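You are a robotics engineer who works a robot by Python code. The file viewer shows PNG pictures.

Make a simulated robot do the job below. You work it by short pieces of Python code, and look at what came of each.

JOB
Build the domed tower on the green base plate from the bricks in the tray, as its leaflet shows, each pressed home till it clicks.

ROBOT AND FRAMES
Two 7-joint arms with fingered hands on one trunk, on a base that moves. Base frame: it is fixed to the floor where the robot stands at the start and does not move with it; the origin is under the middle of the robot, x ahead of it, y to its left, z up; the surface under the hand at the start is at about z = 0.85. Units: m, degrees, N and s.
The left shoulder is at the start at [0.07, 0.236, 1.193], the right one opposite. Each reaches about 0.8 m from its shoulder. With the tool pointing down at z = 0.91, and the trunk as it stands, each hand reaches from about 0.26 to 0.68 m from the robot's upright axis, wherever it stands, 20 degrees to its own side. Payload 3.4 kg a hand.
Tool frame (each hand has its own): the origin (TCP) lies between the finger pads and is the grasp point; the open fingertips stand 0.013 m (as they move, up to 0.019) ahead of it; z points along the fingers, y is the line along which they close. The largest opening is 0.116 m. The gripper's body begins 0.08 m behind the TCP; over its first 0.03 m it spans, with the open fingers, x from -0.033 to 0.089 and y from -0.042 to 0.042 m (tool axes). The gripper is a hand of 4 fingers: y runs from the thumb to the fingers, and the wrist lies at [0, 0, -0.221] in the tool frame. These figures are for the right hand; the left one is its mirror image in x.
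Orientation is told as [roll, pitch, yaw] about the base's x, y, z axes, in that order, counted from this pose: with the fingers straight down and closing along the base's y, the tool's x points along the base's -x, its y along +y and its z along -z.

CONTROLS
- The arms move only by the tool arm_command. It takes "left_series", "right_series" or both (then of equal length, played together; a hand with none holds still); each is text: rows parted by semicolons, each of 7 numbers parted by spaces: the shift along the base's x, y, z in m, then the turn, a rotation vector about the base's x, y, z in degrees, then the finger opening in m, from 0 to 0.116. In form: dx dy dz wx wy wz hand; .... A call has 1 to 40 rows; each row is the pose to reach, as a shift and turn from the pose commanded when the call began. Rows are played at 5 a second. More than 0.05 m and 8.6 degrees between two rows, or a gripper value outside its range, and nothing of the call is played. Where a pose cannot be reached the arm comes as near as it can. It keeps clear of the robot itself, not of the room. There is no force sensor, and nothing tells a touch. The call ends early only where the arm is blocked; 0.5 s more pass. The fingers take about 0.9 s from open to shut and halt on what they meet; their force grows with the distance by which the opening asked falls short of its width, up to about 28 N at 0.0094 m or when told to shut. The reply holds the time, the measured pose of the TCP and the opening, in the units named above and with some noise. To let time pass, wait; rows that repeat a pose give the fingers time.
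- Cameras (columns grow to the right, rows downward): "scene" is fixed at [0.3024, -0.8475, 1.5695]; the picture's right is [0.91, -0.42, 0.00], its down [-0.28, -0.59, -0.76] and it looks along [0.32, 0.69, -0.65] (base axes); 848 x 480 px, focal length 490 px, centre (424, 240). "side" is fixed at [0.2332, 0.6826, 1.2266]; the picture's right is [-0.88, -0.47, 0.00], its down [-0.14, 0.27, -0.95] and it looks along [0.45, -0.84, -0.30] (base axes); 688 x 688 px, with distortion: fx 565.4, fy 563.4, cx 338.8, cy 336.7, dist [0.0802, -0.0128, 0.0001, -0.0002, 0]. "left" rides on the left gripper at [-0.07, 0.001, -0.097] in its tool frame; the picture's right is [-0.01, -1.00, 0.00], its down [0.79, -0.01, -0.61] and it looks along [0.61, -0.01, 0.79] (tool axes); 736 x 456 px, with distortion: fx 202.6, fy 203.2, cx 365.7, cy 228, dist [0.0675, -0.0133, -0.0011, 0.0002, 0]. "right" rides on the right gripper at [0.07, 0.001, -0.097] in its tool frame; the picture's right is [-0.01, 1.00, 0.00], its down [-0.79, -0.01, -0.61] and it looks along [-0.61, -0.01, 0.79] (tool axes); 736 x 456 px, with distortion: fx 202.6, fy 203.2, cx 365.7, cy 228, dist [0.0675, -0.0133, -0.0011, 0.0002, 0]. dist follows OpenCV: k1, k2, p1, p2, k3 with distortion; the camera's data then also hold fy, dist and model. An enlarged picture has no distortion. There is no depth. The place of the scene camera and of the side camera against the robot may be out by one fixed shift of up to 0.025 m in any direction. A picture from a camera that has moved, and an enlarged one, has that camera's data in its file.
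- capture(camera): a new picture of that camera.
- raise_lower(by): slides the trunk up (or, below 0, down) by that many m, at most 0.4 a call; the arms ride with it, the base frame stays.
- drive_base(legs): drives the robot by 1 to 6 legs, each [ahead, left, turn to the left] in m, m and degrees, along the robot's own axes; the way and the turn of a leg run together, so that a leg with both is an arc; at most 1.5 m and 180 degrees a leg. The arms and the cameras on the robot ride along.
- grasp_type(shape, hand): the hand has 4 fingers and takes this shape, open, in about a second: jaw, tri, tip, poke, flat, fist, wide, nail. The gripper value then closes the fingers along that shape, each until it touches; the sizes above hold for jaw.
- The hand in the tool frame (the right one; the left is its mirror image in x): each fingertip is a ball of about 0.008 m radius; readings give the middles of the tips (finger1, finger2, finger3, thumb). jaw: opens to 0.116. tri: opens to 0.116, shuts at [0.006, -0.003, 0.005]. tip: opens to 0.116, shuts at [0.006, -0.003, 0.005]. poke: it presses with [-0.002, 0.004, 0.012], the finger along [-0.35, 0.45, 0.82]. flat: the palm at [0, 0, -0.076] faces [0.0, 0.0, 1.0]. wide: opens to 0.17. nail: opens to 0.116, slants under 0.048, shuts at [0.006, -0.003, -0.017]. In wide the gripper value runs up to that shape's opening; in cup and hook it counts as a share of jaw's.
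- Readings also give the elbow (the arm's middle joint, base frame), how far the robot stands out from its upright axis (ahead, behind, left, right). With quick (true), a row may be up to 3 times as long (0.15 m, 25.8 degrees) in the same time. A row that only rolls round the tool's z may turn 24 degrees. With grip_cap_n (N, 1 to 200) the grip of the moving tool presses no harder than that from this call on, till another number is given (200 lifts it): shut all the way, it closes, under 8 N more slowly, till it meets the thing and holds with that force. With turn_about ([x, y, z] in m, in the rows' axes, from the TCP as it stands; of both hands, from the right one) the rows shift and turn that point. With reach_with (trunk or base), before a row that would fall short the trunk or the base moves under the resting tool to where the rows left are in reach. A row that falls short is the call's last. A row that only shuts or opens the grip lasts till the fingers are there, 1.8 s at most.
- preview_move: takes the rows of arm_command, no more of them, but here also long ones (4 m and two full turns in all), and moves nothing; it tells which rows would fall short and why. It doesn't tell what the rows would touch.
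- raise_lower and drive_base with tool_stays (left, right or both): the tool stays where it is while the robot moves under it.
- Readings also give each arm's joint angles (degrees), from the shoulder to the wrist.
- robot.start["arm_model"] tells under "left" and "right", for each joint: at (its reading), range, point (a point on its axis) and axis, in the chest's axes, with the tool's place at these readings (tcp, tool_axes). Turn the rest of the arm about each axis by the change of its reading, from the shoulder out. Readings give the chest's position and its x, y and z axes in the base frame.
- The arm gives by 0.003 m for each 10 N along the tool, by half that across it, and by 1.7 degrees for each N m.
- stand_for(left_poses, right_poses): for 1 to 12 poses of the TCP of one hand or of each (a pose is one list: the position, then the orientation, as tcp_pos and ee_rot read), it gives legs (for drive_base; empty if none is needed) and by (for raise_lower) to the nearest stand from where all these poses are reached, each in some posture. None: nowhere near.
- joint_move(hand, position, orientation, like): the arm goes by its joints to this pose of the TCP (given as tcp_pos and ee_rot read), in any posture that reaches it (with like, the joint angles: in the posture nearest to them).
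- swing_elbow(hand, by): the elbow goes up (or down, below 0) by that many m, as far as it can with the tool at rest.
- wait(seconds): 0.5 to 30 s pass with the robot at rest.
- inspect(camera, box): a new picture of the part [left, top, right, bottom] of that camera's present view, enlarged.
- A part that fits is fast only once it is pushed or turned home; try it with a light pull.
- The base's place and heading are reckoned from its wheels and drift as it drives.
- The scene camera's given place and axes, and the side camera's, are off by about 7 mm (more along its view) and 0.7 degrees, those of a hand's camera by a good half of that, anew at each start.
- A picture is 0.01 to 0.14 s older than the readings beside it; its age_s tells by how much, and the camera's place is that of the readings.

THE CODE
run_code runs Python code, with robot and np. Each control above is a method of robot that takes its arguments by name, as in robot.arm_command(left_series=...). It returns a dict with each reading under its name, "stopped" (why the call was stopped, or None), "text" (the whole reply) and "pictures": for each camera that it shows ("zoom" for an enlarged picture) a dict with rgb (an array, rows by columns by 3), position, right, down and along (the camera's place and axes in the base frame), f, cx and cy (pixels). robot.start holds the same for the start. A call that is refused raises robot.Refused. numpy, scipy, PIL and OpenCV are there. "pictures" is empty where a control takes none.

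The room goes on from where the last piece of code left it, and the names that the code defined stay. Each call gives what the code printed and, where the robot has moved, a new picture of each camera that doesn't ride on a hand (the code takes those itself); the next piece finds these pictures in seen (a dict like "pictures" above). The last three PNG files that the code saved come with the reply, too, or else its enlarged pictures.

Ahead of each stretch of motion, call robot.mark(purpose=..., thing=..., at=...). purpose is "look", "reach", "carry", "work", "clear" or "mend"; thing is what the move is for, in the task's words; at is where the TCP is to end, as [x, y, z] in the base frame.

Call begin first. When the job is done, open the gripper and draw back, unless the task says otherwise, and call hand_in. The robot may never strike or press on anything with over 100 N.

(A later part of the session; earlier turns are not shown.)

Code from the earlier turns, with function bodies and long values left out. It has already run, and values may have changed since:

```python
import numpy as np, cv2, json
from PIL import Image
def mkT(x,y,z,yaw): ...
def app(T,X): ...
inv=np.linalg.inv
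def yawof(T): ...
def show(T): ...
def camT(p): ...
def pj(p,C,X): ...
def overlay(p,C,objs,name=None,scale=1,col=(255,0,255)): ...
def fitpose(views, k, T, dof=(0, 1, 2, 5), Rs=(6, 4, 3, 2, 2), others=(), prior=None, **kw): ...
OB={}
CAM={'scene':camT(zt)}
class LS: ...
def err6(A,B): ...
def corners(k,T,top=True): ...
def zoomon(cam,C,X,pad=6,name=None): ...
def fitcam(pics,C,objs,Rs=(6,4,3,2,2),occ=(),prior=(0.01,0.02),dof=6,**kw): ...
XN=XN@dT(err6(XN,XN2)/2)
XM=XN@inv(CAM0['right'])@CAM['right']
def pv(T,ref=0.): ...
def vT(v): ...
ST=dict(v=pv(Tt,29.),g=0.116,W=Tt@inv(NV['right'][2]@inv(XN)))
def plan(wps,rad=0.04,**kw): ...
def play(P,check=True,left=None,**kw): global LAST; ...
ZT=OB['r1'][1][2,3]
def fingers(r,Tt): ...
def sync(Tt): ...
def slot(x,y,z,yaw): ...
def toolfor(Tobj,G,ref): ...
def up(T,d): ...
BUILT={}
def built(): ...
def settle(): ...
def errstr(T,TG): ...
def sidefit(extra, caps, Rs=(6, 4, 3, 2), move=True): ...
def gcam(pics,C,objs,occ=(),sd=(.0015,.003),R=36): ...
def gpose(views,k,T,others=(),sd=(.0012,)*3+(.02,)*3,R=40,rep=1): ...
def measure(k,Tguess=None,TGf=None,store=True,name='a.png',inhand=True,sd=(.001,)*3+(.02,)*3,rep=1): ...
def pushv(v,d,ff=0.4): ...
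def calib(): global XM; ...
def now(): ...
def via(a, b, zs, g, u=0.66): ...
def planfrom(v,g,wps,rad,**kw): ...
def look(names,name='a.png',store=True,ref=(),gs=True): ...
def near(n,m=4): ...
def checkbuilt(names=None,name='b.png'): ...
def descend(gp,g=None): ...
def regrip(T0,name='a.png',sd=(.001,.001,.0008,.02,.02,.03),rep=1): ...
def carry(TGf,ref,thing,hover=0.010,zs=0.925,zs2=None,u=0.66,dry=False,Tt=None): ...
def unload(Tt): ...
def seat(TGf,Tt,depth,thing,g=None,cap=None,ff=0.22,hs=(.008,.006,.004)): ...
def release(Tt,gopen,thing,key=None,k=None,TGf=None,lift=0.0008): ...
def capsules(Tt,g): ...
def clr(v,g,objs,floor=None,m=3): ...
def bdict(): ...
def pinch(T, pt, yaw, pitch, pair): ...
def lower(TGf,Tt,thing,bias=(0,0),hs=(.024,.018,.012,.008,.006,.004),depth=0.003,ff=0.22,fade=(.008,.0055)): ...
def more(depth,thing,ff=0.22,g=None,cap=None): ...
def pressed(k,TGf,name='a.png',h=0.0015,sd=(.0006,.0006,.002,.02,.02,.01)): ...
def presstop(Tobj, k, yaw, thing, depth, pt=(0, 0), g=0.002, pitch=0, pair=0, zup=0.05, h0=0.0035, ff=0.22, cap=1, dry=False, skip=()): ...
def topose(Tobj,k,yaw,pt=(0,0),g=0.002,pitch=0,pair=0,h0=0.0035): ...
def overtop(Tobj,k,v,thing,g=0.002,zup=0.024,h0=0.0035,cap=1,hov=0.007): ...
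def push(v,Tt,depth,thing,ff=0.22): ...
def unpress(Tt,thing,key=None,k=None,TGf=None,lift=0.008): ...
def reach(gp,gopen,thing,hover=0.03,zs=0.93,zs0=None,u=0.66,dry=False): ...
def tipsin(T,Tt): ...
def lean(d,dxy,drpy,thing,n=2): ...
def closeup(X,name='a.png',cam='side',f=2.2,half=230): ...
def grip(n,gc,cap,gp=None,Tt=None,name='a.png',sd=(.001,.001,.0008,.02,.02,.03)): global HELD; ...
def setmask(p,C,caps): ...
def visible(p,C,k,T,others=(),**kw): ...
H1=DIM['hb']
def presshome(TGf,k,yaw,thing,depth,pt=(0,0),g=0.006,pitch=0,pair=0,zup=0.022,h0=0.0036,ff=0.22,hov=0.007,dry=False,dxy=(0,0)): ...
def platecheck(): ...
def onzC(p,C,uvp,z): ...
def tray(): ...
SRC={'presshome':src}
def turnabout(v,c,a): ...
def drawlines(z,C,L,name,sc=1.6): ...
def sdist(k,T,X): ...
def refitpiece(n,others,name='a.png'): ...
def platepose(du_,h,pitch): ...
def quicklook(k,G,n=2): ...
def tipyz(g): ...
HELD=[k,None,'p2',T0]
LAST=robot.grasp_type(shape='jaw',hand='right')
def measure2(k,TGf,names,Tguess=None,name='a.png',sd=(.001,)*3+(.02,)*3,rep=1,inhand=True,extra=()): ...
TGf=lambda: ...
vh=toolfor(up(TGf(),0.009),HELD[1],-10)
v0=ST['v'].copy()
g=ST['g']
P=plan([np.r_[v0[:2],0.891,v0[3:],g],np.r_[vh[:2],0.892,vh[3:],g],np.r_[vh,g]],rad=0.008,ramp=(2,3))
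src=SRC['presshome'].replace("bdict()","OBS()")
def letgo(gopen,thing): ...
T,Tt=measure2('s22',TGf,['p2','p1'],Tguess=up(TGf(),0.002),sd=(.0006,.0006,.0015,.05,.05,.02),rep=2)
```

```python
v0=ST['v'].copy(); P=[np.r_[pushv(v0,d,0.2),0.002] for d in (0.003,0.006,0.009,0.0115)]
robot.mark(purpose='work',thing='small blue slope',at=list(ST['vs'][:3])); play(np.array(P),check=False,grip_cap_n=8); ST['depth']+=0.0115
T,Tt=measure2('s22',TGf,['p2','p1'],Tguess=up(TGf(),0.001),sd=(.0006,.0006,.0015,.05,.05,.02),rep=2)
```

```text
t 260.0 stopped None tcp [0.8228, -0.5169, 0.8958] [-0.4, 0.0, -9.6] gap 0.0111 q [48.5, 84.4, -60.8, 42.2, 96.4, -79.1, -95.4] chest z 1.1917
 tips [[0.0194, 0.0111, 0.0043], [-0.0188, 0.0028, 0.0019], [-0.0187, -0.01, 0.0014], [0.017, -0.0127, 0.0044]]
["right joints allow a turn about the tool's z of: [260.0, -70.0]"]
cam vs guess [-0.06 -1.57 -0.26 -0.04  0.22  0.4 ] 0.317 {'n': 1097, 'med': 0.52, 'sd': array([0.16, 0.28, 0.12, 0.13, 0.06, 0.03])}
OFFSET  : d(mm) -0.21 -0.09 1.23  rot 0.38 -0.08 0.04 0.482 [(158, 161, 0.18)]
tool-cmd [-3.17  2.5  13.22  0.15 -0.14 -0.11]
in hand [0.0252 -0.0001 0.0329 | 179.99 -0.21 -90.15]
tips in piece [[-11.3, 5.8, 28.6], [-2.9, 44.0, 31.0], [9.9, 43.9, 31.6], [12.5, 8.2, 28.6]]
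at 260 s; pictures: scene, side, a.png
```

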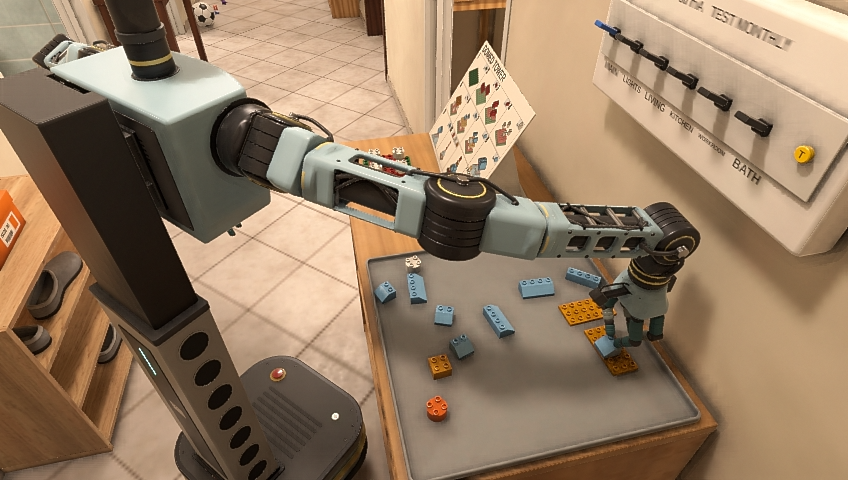

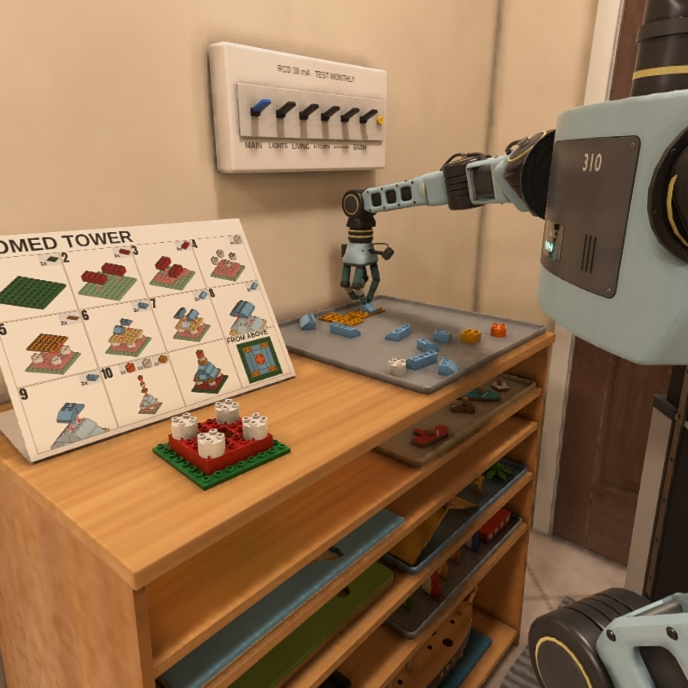

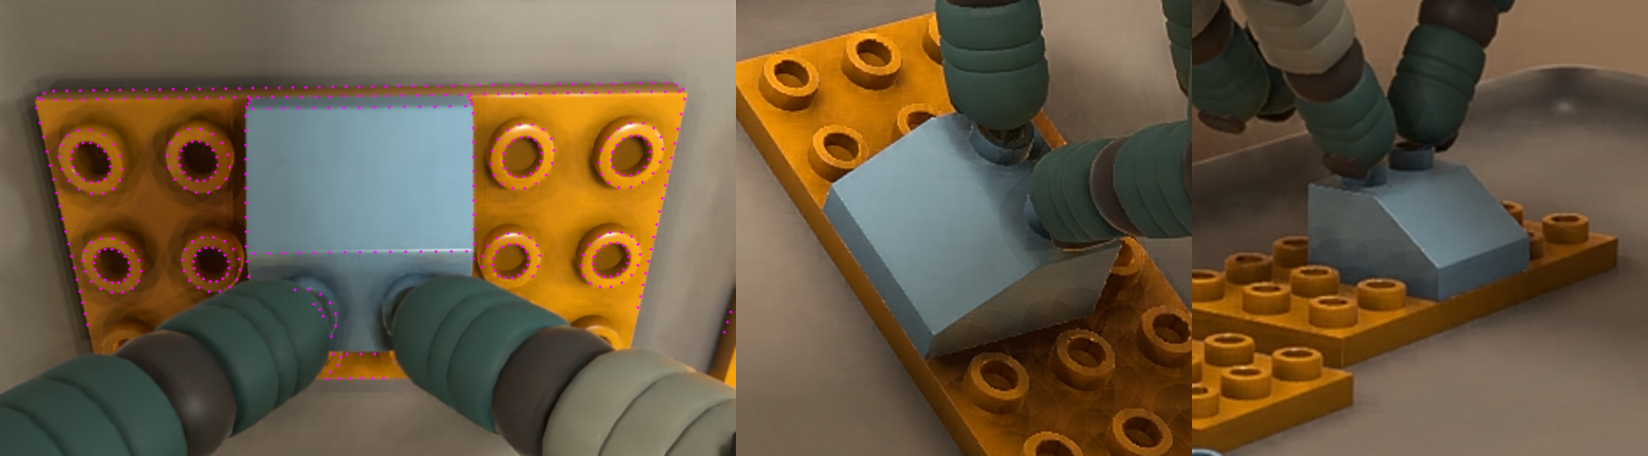

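```python
def jointcheck(kl,Tl,ku,L,Tt,cams=('side','scene'),name='a.png'):
    caps=fingers(LAST,Tt); ims=[]
    for cam in cams:
        Cc=CAM[cam]; z=zoomon(cam,Cc,corners(kl,Tl)); setmask(z,Cc,caps)
        B,s=gpose([(z,Cc)],kl,Tl,[(ku,Tl@L)],sd=(.001,.001,1e-6,1e-6,1e-6,.01)); B,i=fitpose([(z,Cc)],kl,B,Rs=(3,2,2),others=[(ku,B@L)],step=0.001)
        U_,s=gpose([(z,Cc)],ku,B@L,[(kl,B)],sd=(1e-6,1e-6,.0015,1e-6,1e-6,1e-6)); U_,i2=fitpose([(z,Cc)],ku,U_,dof=(2,),Rs=(3,2,2),others=[(kl,B)],step=0.001)
        print(cam,'lower',errstr(B,Tl),i,'upper height err %.2f'%((U_[2,3]-(B@L)[2,3])*1e3),i2)
        u=pj(z,Cc,app(B@L,[0,0,.004]))[0].astype(int); H,W=z['rgb'].shape[:2]; o=np.clip(u-100,0,[W-200,H-200]); ims.append(cv2.resize(z['rgb'][o[1]:o[1]+200,o[0]:o[0]+200],(760,760),interpolation=cv2.INTER_CUBIC))
    Image.fromarray(np.concatenate(ims,1)).save(name)
LS_=mkT(0,-0.008,0.006,0); jointcheck('p36',OB['p2'][1],'s22',LS_,Tt)
```

```text
side lower d(mm) -0.01 0.56 0.21  rot -0.00 0.00 0.22 [(580, 585, 0.19)] upper height err 0.11 [(168, 169, 0.3)]
scene lower d(mm) 0.47 -0.01 0.03  rot 0.00 -0.00 0.17 [(644, 645, 0.17)] upper height err 0.22 [(205, 208, 0.23)]
at 260 s; pictures: a.png
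```

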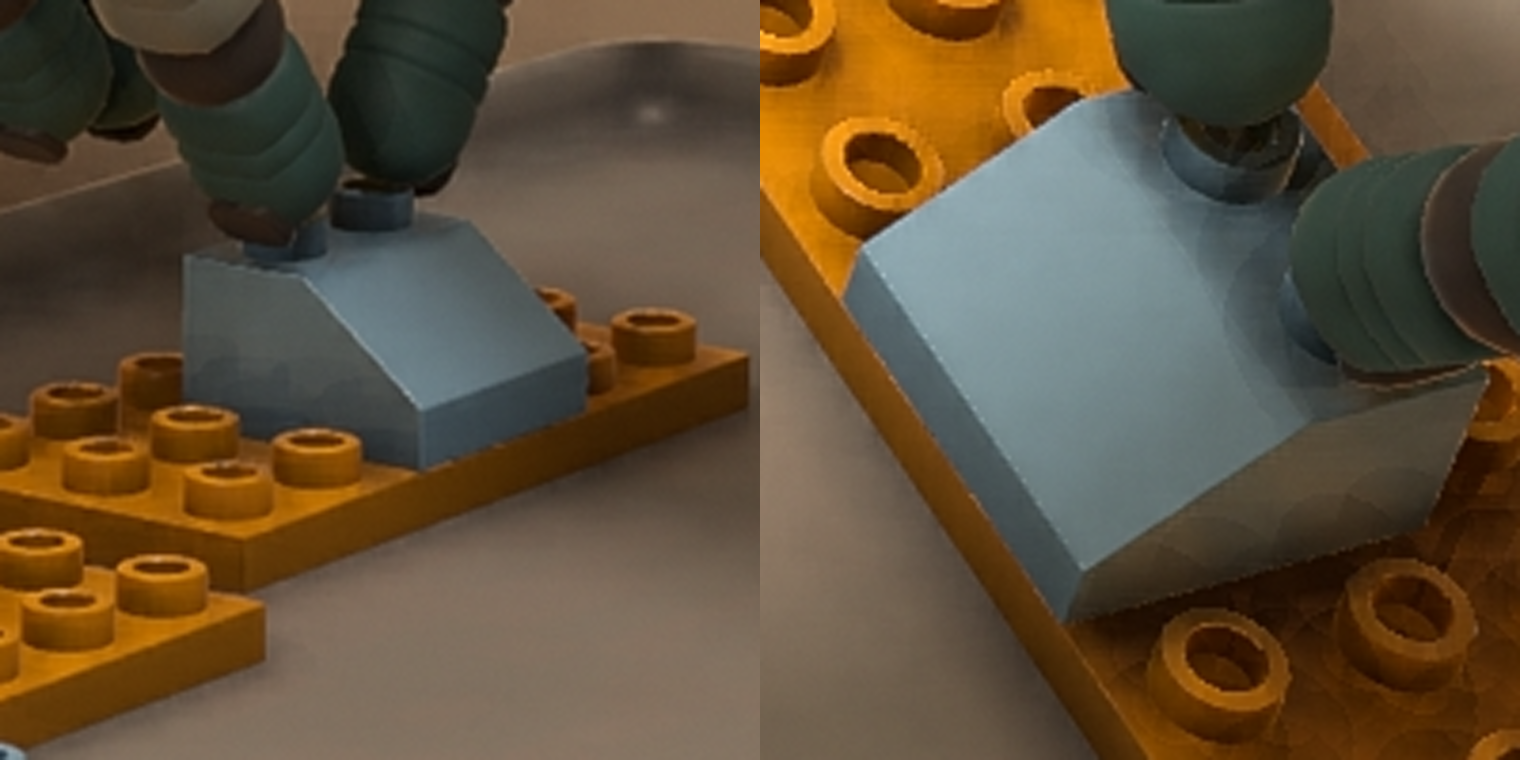

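```python
def repinch(Tt,gp,gopen,thing,obs,lift=0.004,purpose='reach'):
    vn=pv(Tt,ST['v'][5]); vn[3:]=ST['v'][3:]; va=ST['v'].copy(); g=ST['g']
    n=max(1,int(np.ceil((vn[2]-va[2])/0.0055)))
    P=[np.r_[va+(vn-va)*s,g] for s in np.arange(1,n+1)/n]+[np.r_[vn+[0,0,lift,0,0,0],gopen]]
    top_=gp.copy(); top_[2]=vn[2]+lift; m=int(max(2,np.ceil(np.linalg.norm((top_-vn)[:2])/0.01),np.ceil(abs(top_[5]-vn[5])/7)))
    for s in np.arange(1,m+1)/m: w=vn+(top_-vn)*s; w[2]=top_[2]; P.append(np.r_[w,gopen])
    H=top_[2]-gp[2]; P+=[np.r_[gp+[0,0,H*s,0,0,0],gopen] for s in (.7,.38,.13,0)]
    print([clr(p[:6],p[6],obs,m=1)[0] for p in P[n:]])
    robot.mark(purpose=purpose,thing=thing,at=list(gp[:3])); play(np.array(P),grip_cap_n=20)
ob=tray(); ob['it']=('s22',TGf())
gp=pinch(TGf(),[0,0.006,0.0135],yawof(TGf())+90,0,1)
repinch(Tt,gp,0.044,'yellow plate',ob)
T,Tt=measure2('s22',TGf,['p2','p1'],Tguess=TGf(),sd=(.0006,.0006,.001,.02,.02,.02))
```

```text
[(12.1, 'it'), (12.1, 'it'), (12.1, 'it'), (8.5, 'it'), (6.4, 'it'), (3.6, 'p2'), (1.4, 'p2')]
t 262.3 stopped None tcp [0.8226, -0.5162, 0.8808] [-0.4, -0.3, -9.5] gap 0.0433 q [45.5, 85.8, -61.8, 45.3, 99.2, -76.0, -94.2] chest z 1.1915
 tips [[0.019, 0.03, 0.0053], [-0.0188, 0.0306, 0.0044], [-0.0194, -0.0303, 0.005], [0.0184, -0.0313, 0.0052]]
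["right joints allow a turn about the tool's z of: [260.0, -70.0]"]
cam vs guess [ 0.77 -2.48 -1.15  0.25 -0.05  0.04] 0.212 {'n': 920, 'med': 0.39, 'sd': array([0.18, 0.22, 0.08, 0.1 , 0.08, 0.04])}
OFFSET  : d(mm) -0.15 0.03 0.80  rot 0.14 -0.06 0.07 0.443 [(252, 272, 0.27)]
tool-cmd [-2.29  1.85  1.15 -0.29 -0.14  0.31]
in hand [0.0226 -0.0012 0.0186 | 179.94 -0.43 -89.75]
tips in piece [[-31.3, 3.5, 13.1], [-32.1, 41.3, 14.0], [28.8, 42.1, 13.9], [30.0, 4.3, 13.6]]
at 262 s; pictures: scene, side, a.png
```

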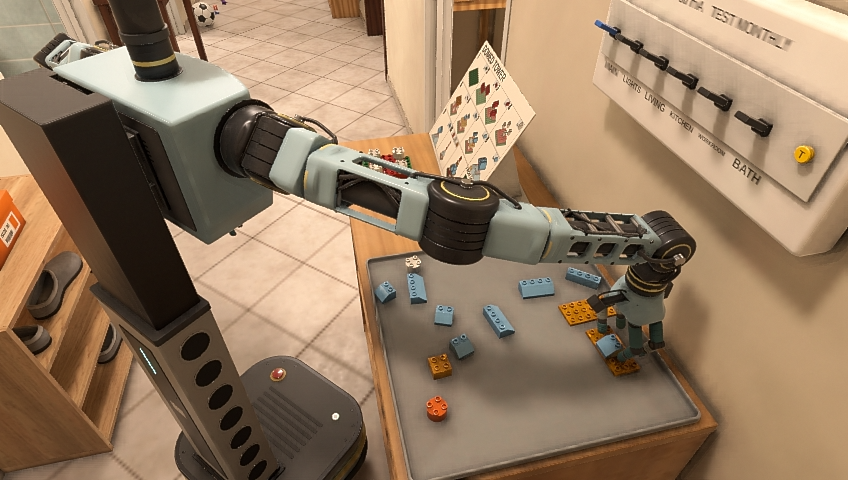

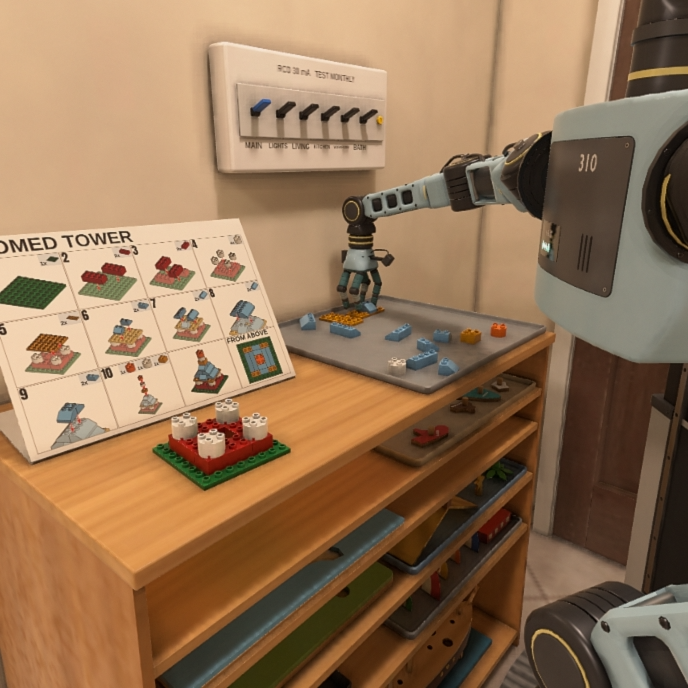

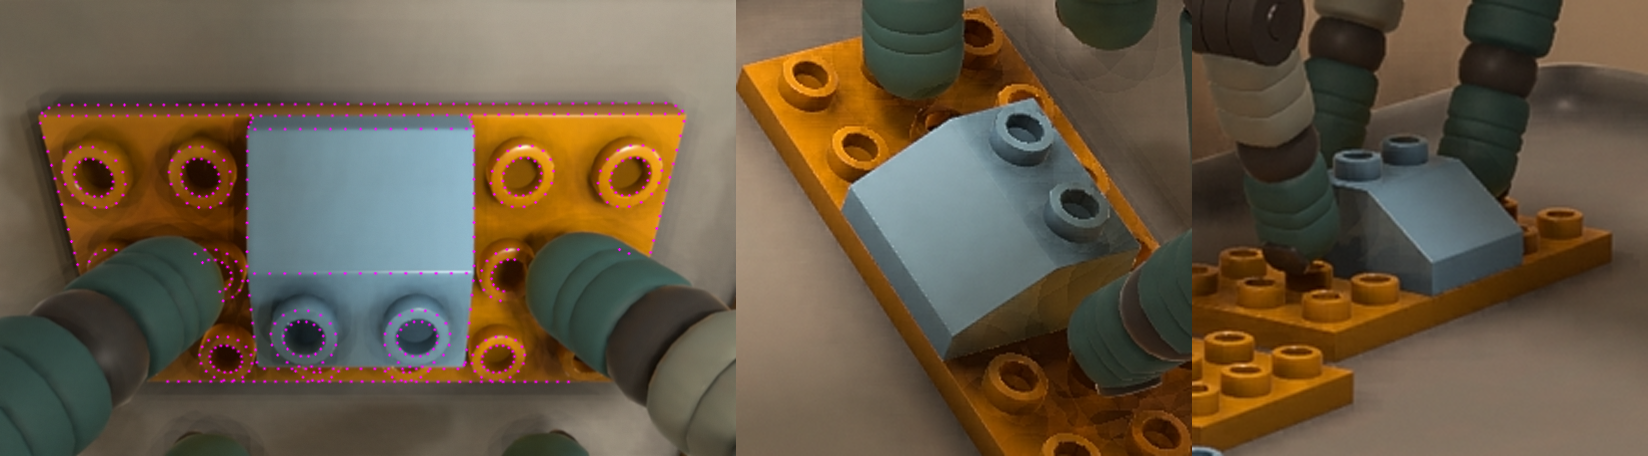

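```python
sync(Tt); gp=pinch(TGf(),[0,0.006,0.0133],yawof(TGf())+90,0,1); print((gp-ST['v']).round(4))
play(np.array([np.r_[gp,0.044]]*2+[np.r_[gp,0.020]]),check=False,grip_cap_n=6)
Tp2=OB.pop('p2')[1]
def inhand2(kl,ku,L,Gl,name='a.png',sd=(.001,.001,.002,.04,.04,.02)):
    # pose of the plate (with its slope) from the hand camera
    f=settle(); C=ST['W']@camT(f)@inv(XN)@XM; Tt=C@inv(XM); T=Tt@Gl
    z=zoomon('right',C,corners(kl,T),pad=14); setmask(z,C,fingers(LAST,Tt))
    for _ in range(2): T,s=gpose([(z,C)],kl,T,[(ku,T@L)],sd=sd)
    T,i=fitpose([(z,C)],kl,T,dof=range(6),Rs=(4,3,2,2),others=[(ku,T@L)],step=0.001,prior=[.003]*3+[.1]*3)
    print('in hand',show(inv(Tt)@T),'above floor %.1f'%((T[2,3]-ZT)*1e3),round(s,2),i); tipsin(T@L,Tt)
    if name: overlay(z,C,[(kl,T),(ku,T@L)],name,scale=1.3)
    return T,Tt
T,Tt=inhand2('p36','s22',LS_,inv(vT(gp))@Tp2,name=None); G=inv(Tt)@T
robot.mark(purpose='carry',thing='yellow plate',at=list(slot(-24,0,2*H1+0.013,90)[:3,3]))
play(np.array([np.r_[gp+[0,0,h,0,0,0],0.020] for h in (.002,.006,.010)]),check=False)
T,Tt=inhand2('p36','s22',LS_,G); HELD=['p36',inv(Tt)@T,'p2',Tp2]
```

```text
[ 0.0023 -0.0019 -0.0014  0.2948  0.1361 -0.3126]
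t 264.2 stopped None tcp [0.8239, -0.5176, 0.8783] [-0.1, 0.0, -9.8] gap 0.0265 q [46.4, 84.1, -61.2, 42.0, 98.2, -77.0, -95.5] chest z 1.1915
 tips [[0.0189, 0.0205, 0.0042], [-0.0195, 0.0132, 0.0026], [-0.0188, -0.0111, 0.0016], [0.0183, -0.0229, 0.0042]]
["right joints allow a turn about the tool's z of: [260.0, -70.0]"]
in hand [0.0167 -0.0006 0.0234 | 179.59 0.51 -89.88] above floor 1.1 0.37 [(473, 477, 0.3)]
tips in piece [[-20.9, 5.7, 13.4], [-13.7, 44.1, 15.2], [10.6, 43.4, 16.0], [22.5, 6.4, 13.0]]
t 265.2 stopped None tcp [0.8264, -0.5191, 0.8898] [-0.1, -0.1, -9.8] gap 0.025 q [47.3, 84.8, -60.6, 43.0, 97.1, -78.3, -95.0] chest z 1.1915
 tips [[0.0186, 0.0208, 0.0053], [-0.0192, 0.0104, 0.0025], [-0.0195, -0.0089, 0.0018], [0.0183, -0.0229, 0.0042]]
["right joints allow a turn about the tool's z of: [260.0, -70.0]"]
in hand [0.0167 -0.0004 0.0235 | 179.73 0.77 -89.88] above floor 11.3 0.38 [(469, 477, 0.22)]
tips in piece [[-21.0, 6.0, 12.5], [-10.6, 43.8, 15.4], [8.7, 44.1, 15.8], [22.7, 6.4, 13.0]]
at 265 s; pictures: scene, side, a.png
```

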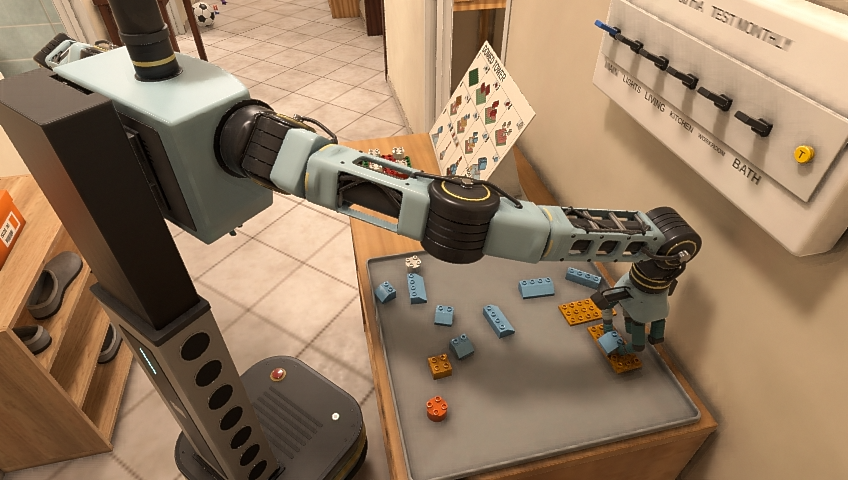

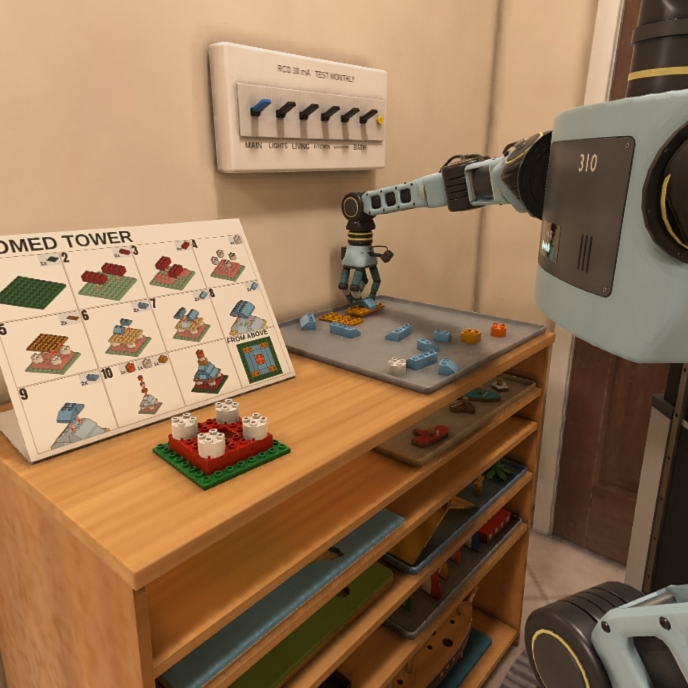

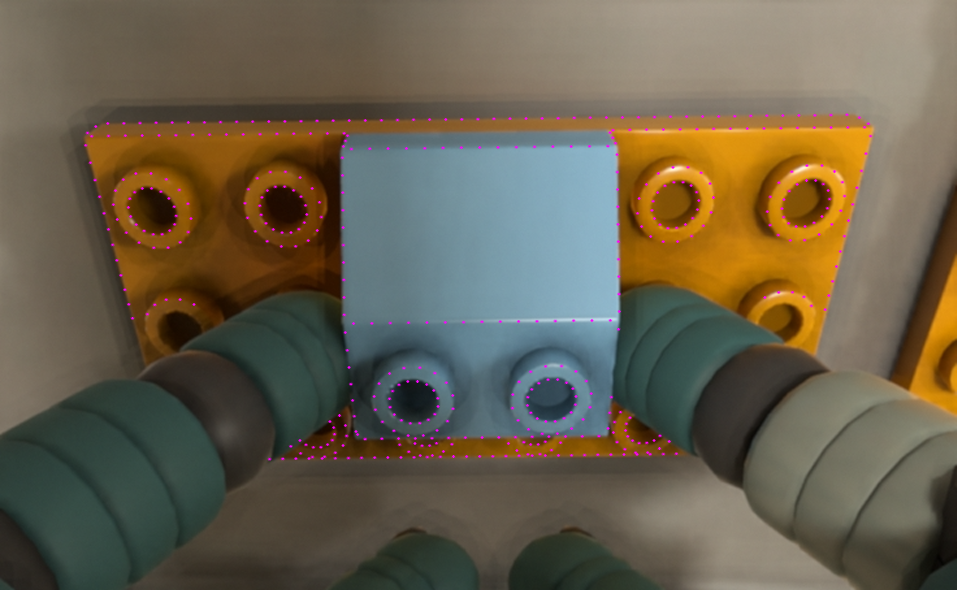

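```python
OBS=bdict
TGf=lambda:slot(-24,0,2*H1,-90)
carry(TGf,-17,'yellow plate',hover=0.010,zs=0.922,zs2=0.942,u=0.63)
def measureP(Tguess=None,h=None,name='a.png',sd=(.001,)*3+(.03,.03,.02),store=False):
    # plate with its slope: the slope is an occluder that rides on the plate
    Tt=now(); T=Tt@HELD[1] if Tguess is None else Tguess
    BUILT['_s']=('s22',inv(OB['base'][1])@T@LS_); _b=built
    try:
        f=settle(); Cn=camT(f); Cg=ST['W']@Cn@inv(XN)@XM; caps=fingers(LAST,Tt); del BUILT['_s']
        sidefit([('p36',T),('s22',T@LS_)],caps); ob=built(); occ=[('p36',T),('s22',T@LS_)]
        zh=zoomon('right',Cg,corners('p36',T),pad=10); B=OB['base'][1]; Z=[zh]
        for a in (-1,1):
            for b in (-1,1):
                z=zoomon('right',Cg,app(B,[[a*x,b*y,z] for x in (0,.064) for y in (0,.064) for z in (0,.04)]),pad=0)
                if z is not None: Z.append(z)
        for z in Z: setmask(z,Cg,caps)
        C,s=gcam(Z,Cg,ob,occ=occ); C,i=fitcam(Z,C,ob,Rs=(3,2,2),occ=occ,prior=(0.003,0.005),step=0.002,ns=12)
        print('cam vs guess',(err6(Cg,C)*[1e3,1e3,1e3,57,57,57]).round(2),round(s,3),i)
        Tt=C@inv(XM); caps=fingers(LAST,Tt)
        if Tguess is None: T=Tt@HELD[1]
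        zs=zoomon('side',CAM['side'],corners('p36',T)); setmask(zs,CAM['side'],caps); setmask(zh,C,caps); V=[(zh,C),(zs,CAM['side'])]
        for _ in range(2): T,s=gpose(V,'p36',T,ob+[('s22',T@LS_)],sd=sd)
        T,i2=fitpose(V,'p36',T,dof=range(6),Rs=(4,3,2,2),others=ob+[('s22',T@LS_)],step=0.001,prior=[.003]*3+[.1]*3)
        print('OFFSET  :',errstr(T,TGf()),round(s,3),i2); print('tool-cmd',((pv(Tt,ST['v'][5])-ST['v'])*[1e3,1e3,1e3,1,1,1]).round(2))
        HELD[1]=inv(Tt)@T; print('in hand',show(HELD[1])); tipsin(T,Tt)
        if name:
            b=overlay(zs,CAM['side'],[('p36',T),('s22',T@LS_)]); a=cv2.resize(overlay(zh,C,[('p36',T),('s22',T@LS_)]+ob),None,fx=1.4,fy=1.4)
            S=np.zeros((max(a.shape[0],b.shape[0]),a.shape[1]+b.shape[1],3),np.uint8); S[:a.shape[0],:a.shape[1]]=a; S[:b.shape[0],a.shape[1]:]=b; Image.fromarray(S).save(name)
    finally: BUILT.pop('_s',None)
    return T,Tt
T,Tt=measureP()
```

```text
rows 21 to [  0.6645   0.1853   0.9287   0.7665  -0.2751 -17.4414]
t 270.8 stopped None tcp [0.675, 0.1822, 0.9294] [0.6, -0.1, -17.7] gap 0.0241 q [67.8, 15.5, -66.8, 78.5, 64.8, -100.6, 12.6] chest z 1.1947
 tips [[0.0188, 0.0199, 0.0041], [-0.0192, 0.0104, 0.0025], [-0.0195, -0.0089, 0.0018], [0.0178, -0.023, 0.0048]]
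["right joints allow a turn about the tool's z of: [170.0, -180.0]"]
plate d(mm) -0.19 0.09 0.00  rot 0.00 0.00 -0.01 [(497, 501, 0.15)]
  plate pose updated
cam vs guess [ 0.53  0.44 -0.54 -0.01  0.01  0.09] 0.351 {'n': 1562, 'med': 0.47, 'sd': array([0.17, 0.14, 0.06, 0.05, 0.06, 0.03])}
OFFSET  : d(mm) 4.50 -0.18 8.97  rot 1.33 -0.38 0.07 0.357 [(473, 477, 0.5), (566, 566, 0.26)]
tool-cmd [ 3.69 -1.4  -0.98 -0.14  0.12 -0.22]
in hand [0.0163 -0.0003 0.0236 | -179.78 -0.70 -90.16]
tips in piece [[-20.5, -2.4, 19.3], [-10.9, 35.6, 20.9], [8.4, 35.8, 21.8], [22.5, -1.5, 19.1]]
at 271 s; pictures: scene, side, a.png
```

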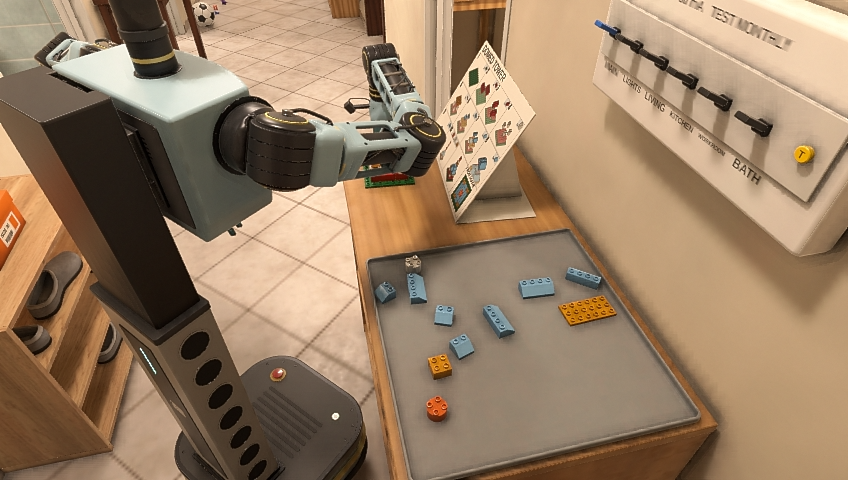

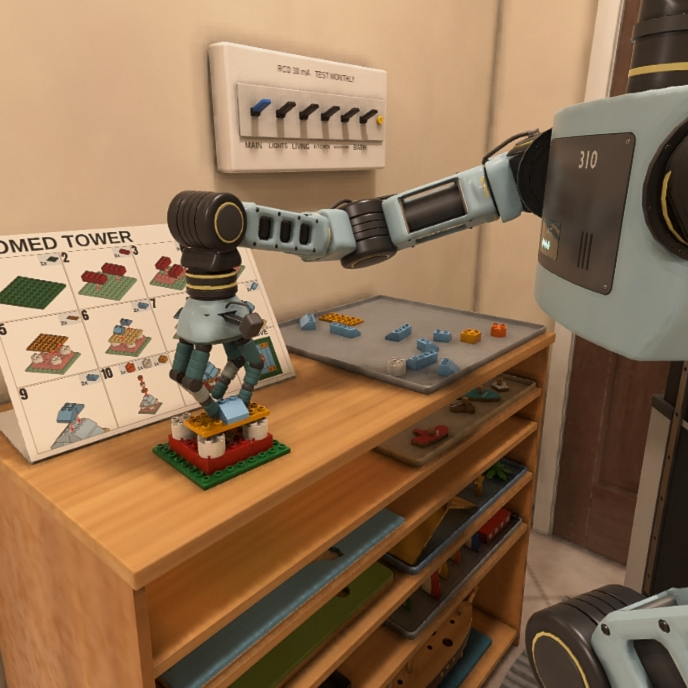

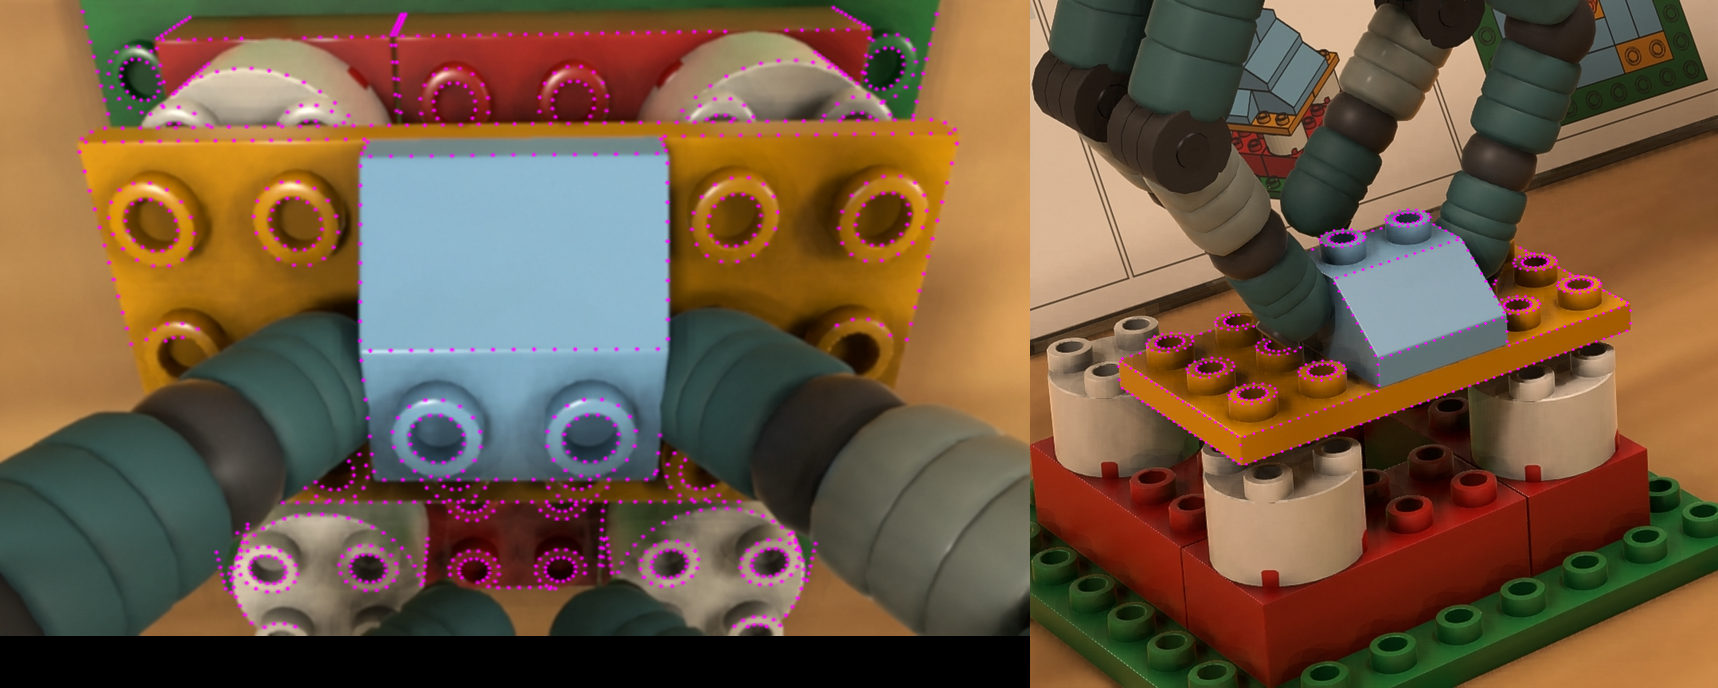

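```python
lower(TGf,Tt,'yellow plate',hs=(.009,.008,.0065,.005,.004),depth=0.0012)
T,Tt=measureP(Tguess=up(TGf(),0.0036),sd=(.0006,.0006,.001,.02,.02,.01))
```

```text
t 272.2 stopped None tcp [0.6696, 0.1841, 0.9225] [-0.5, 0.0, -17.7] gap 0.0241 q [67.7, 14.3, -67.3, 77.2, 64.7, -100.9, 12.7] chest z 1.1947
 tips [[0.0188, 0.0199, 0.0041], [-0.0192, 0.0104, 0.0025], [-0.0195, -0.0089, 0.0018], [0.0178, -0.023, 0.0048]]
["right joints allow a turn about the tool's z of: [170.0, -180.0]"]
plate d(mm) -0.12 -0.18 0.00  rot 0.00 0.00 0.04 [(497, 501, 0.15)]
  plate pose updated
cam vs guess [-0.06  0.56 -0.65 -0.05  0.04 -0.03] 0.348 {'n': 1279, 'med': 0.43, 'sd': array([0.18, 0.17, 0.06, 0.06, 0.06, 0.03])}
OFFSET  : d(mm) -0.06 -0.04 4.33  rot 0.08 -0.67 0.02 0.36 [(471, 480, 0.49), (567, 571, 0.28)]
tool-cmd [-0.86 -0.35  1.8   0.2  -0.33  0.09]
in hand [0.0161 -0.0002 0.0238 | -179.43 -0.59 -90.13]
tips in piece [[-20.3, -2.5, 19.5], [-10.7, 35.5, 20.8], [8.6, 35.8, 21.7], [22.6, -1.6, 19.3]]
at 272 s; pictures: scene, side, a.png
```

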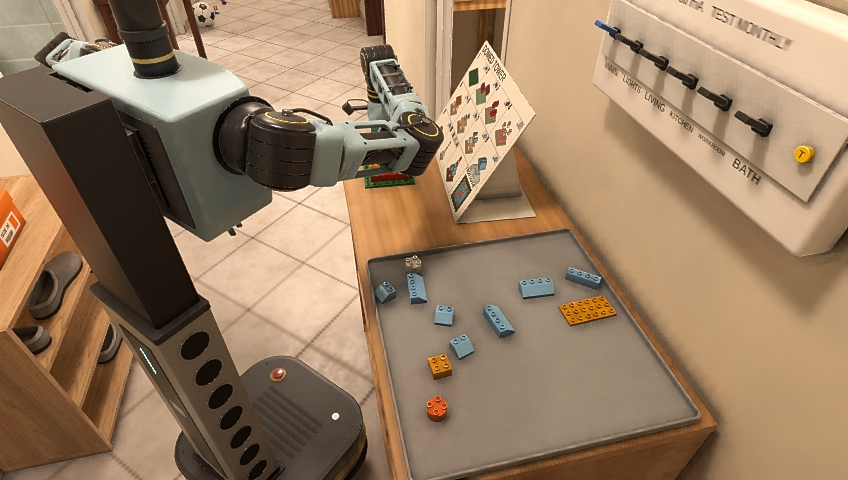

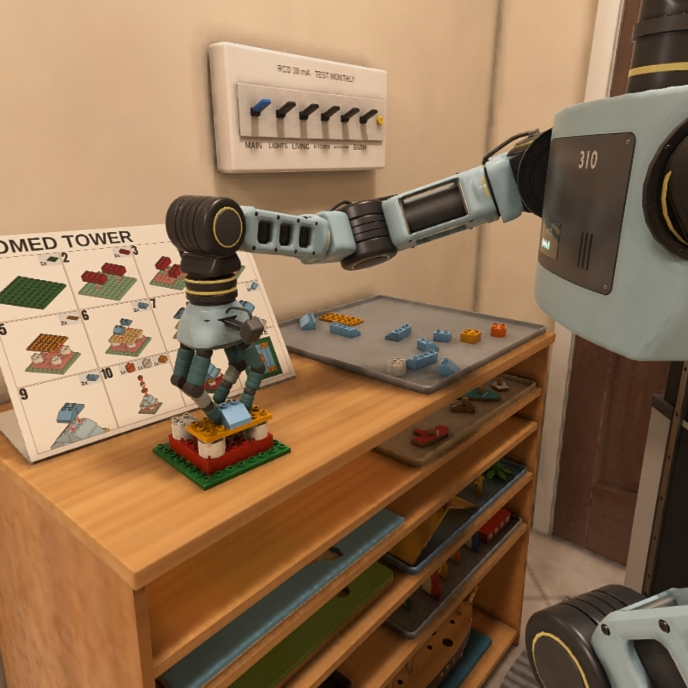

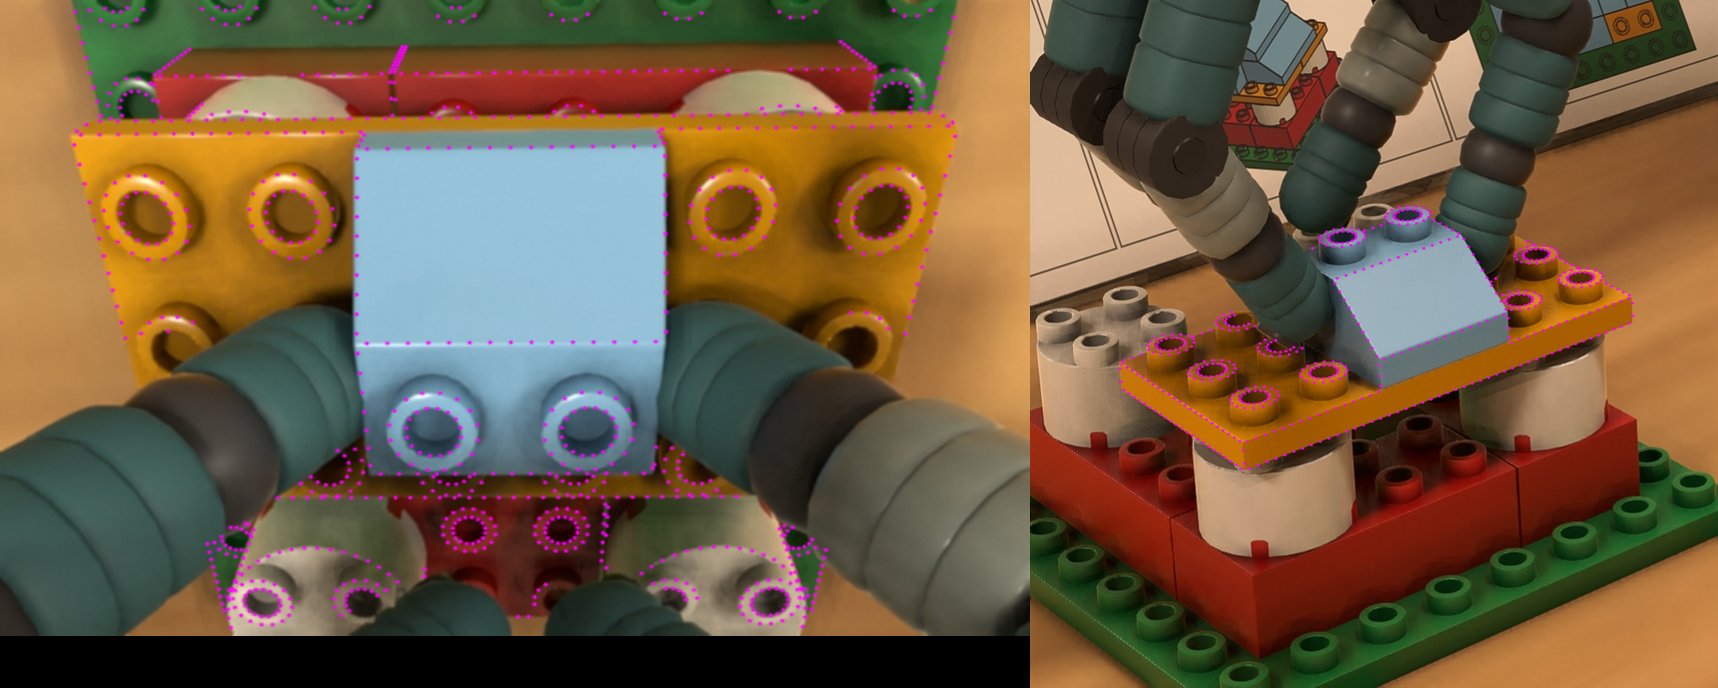

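```python
letgo(0.0485,'yellow plate')
T,Tt=measureP(Tguess=up(TGf(),0.004),sd=(.0006,.0006,.001,.02,.02,.01))
```

```text
t 273.6 stopped None tcp [0.6696, 0.1843, 0.9221] [-0.5, 0.0, -17.7] gap 0.0488 q [67.7, 14.3, -67.3, 77.1, 64.7, -100.8, 12.7] chest z 1.1946
 tips [[0.019, 0.0332, 0.0045], [-0.0195, 0.0323, 0.0048], [-0.0194, -0.0315, 0.0037], [0.0183, -0.0335, 0.0047]]
["right joints allow a turn about the tool's z of: [170.0, -180.0]"]
plate d(mm) -0.40 0.51 0.00  rot 0.00 0.00 -0.53 [(418, 501, 0.5)]
  plate pose updated
cam vs guess [-1.68  0.36 -0.24 -0.07  0.06 -0.02] 0.327 {'n': 1610, 'med': 0.43, 'sd': array([0.16, 0.16, 0.05, 0.05, 0.05, 0.03])}
OFFSET  : d(mm) 0.08 0.07 4.00  rot -0.03 -0.16 0.05 0.276 [(583, 587, 0.44), (382, 518, 0.39)]
tool-cmd [-1.25 -1.77  0.99  0.23 -0.33  0.09]
in hand [0.0164 0.0021 0.0233 | -179.95 -0.44 -89.63]
tips in piece [[-31.2, -2.8, 18.6], [-30.6, 35.7, 18.2], [33.2, 36.0, 19.8], [35.5, -1.7, 18.9]]
at 274 s; pictures: scene, side, a.png
```

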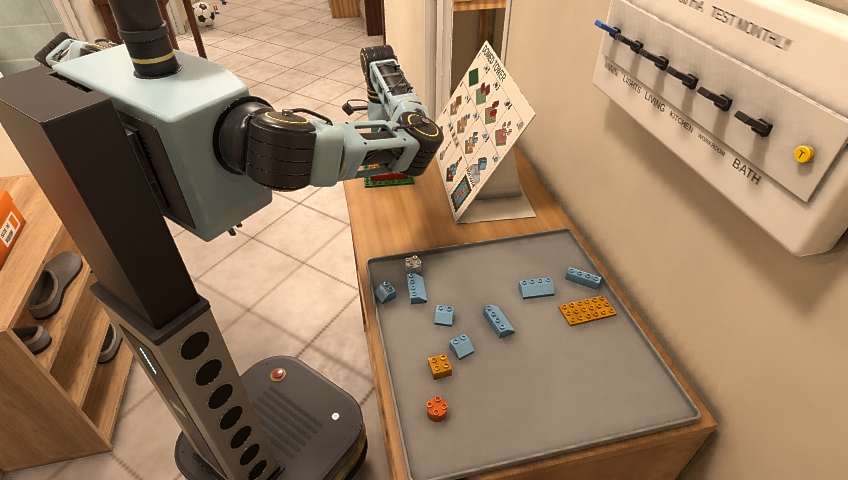

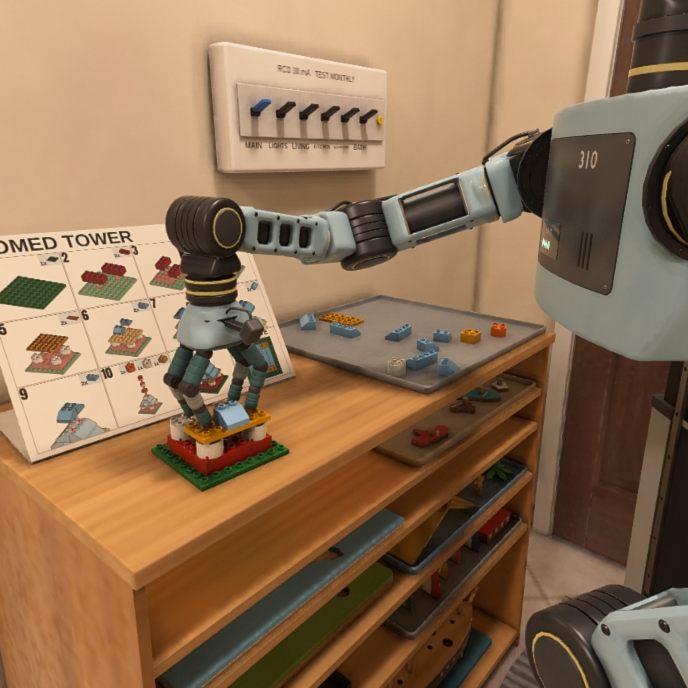

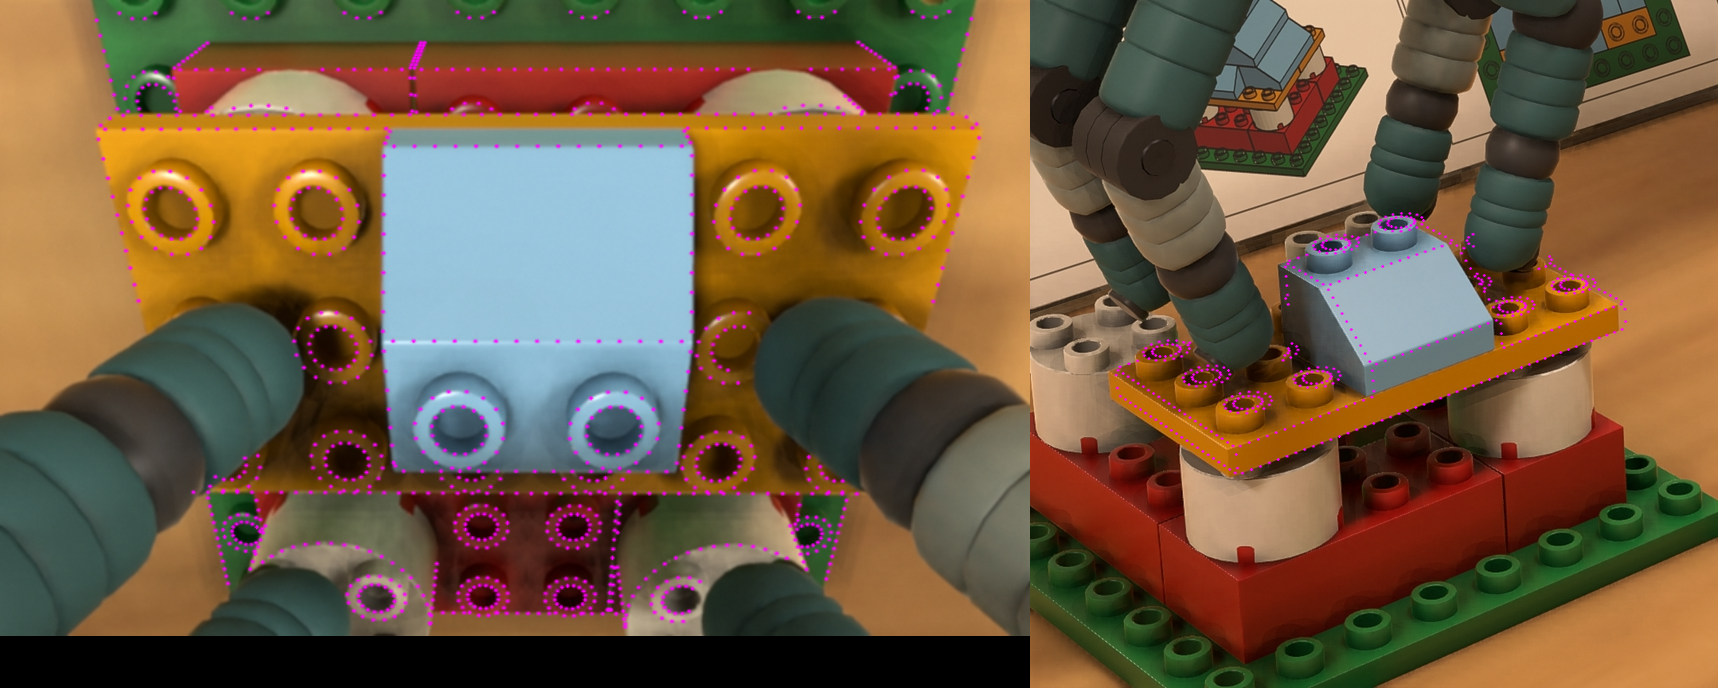

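```python
platecheck()
T,Tt=measureP(Tguess=up(TGf(),0.004),sd=(.0006,.0006,.001,.02,.02,.01),name=None)
def pressplate(Tt,depth,pair=1,g=0.0485,yaw=None,ff=0.22):
    sync(Tt); v=pinch(TGf(),[0,-0.008,0.0064+0.0036+0.0082],yawof(OB['base'][1]) if yaw is None else yaw,0,pair); v0=ST['v'].copy(); zt=max(v0[2]+0.001,v[2]+0.0055)
    w=v.copy(); w[2]=zt
    P=[np.r_[v0[:2],zt,v0[3:],g],np.r_[(v0+w)[:2]/2,zt,(v0+w)[3:]/2,g],np.r_[w,g],np.r_[v+[0,0,.0025,0,0,0],g],np.r_[v,g]]+[np.r_[pushv(v,d,ff),g] for d in np.linspace(0,depth,int(np.ceil(depth/0.003))+1)[1:]]
    print('others when home',clr(v-[0,0,.005,0,0,0],g,bdict(),m=2)); ST['vs']=v; ST['depth']=depth
    robot.mark(purpose='work',thing='yellow plate',at=list(v[:3]-[0,0,.0036])); play(np.array(P),grip_cap_n=20)
pressplate(Tt,0.020)
platecheck()
T,Tt=measureP(Tguess=up(TGf(),0.001),sd=(.0006,.0006,.0015,.03,.03,.01))
```

```text
plate d(mm) 0.06 1.81 -0.05  rot -0.00 0.00 -0.04 [(769, 783, 0.15)]
plate d(mm) -0.07 0.04 0.00  rot 0.00 0.00 -0.00 [(495, 501, 0.14)]
cam vs guess [ 0.17  0.31 -0.26 -0.11  0.04  0.01] 0.368 {'n': 1577, 'med': 0.38, 'sd': array([0.16, 0.16, 0.05, 0.06, 0.05, 0.03])}
OFFSET  : d(mm) 0.05 0.08 3.98  rot -0.07 -0.07 0.02 0.363 [(581, 587, 0.46), (519, 519, 0.23)]
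tool-cmd [-0.67 -0.06  0.99  0.23 -0.37  0.06]
in hand [0.0164 0.0021 0.0233 | 179.92 -0.41 -89.60]
tips in piece [[-31.2, -2.8, 18.6], [-30.6, 35.7, 18.3], [33.2, 36.0, 19.9], [35.5, -1.7, 18.9]]
others when home [(1.1, 'W3'), (1.1, 'W4')]
t 276.6 stopped None tcp [0.6657, 0.1896, 0.9152] [-0.1, 0.8, -17.8] gap 0.0478 q [66.7, 13.1, -67.3, 74.6, 64.3, -99.1, 11.6] chest z 1.1951
 tips [[0.0195, 0.0304, 0.0035], [-0.0195, 0.0323, 0.0048], [-0.0187, -0.0314, 0.004], [0.0186, -0.0318, 0.0041]]
["right joints allow a turn about the tool's z of: [180.0, -180.0]"]
plate d(mm) 0.45 0.37 -0.02  rot -0.00 0.00 -0.22 [(777, 780, 0.16)]
plate d(mm) -0.03 0.02 0.00  rot 0.00 0.00 -0.01 [(498, 502, 0.16)]
cam vs guess [ 1.13 -0.13  0.62 -0.05  0.15  0.07] 0.341 {'n': 1459, 'med': 0.39, 'sd': array([0.18, 0.16, 0.04, 0.06, 0.06, 0.03])}
OFFSET  : d(mm) -0.03 0.07 0.36  rot -0.01 0.62 -0.07 0.366 [(561, 571, 0.51), (462, 464, 0.26)]
tool-cmd [-3.46 -0.61 15.44  0.16  0.79  0.33]
in hand [0.0105 -0.0008 0.0182 | -179.83 0.16 -89.38]
tips in piece [[-31.1, -9.3, 14.8], [-33.4, 29.6, 13.4], [30.3, 29.5, 14.1], [31.1, -7.8, 14.1]]
at 277 s; pictures: scene, side, a.png
```

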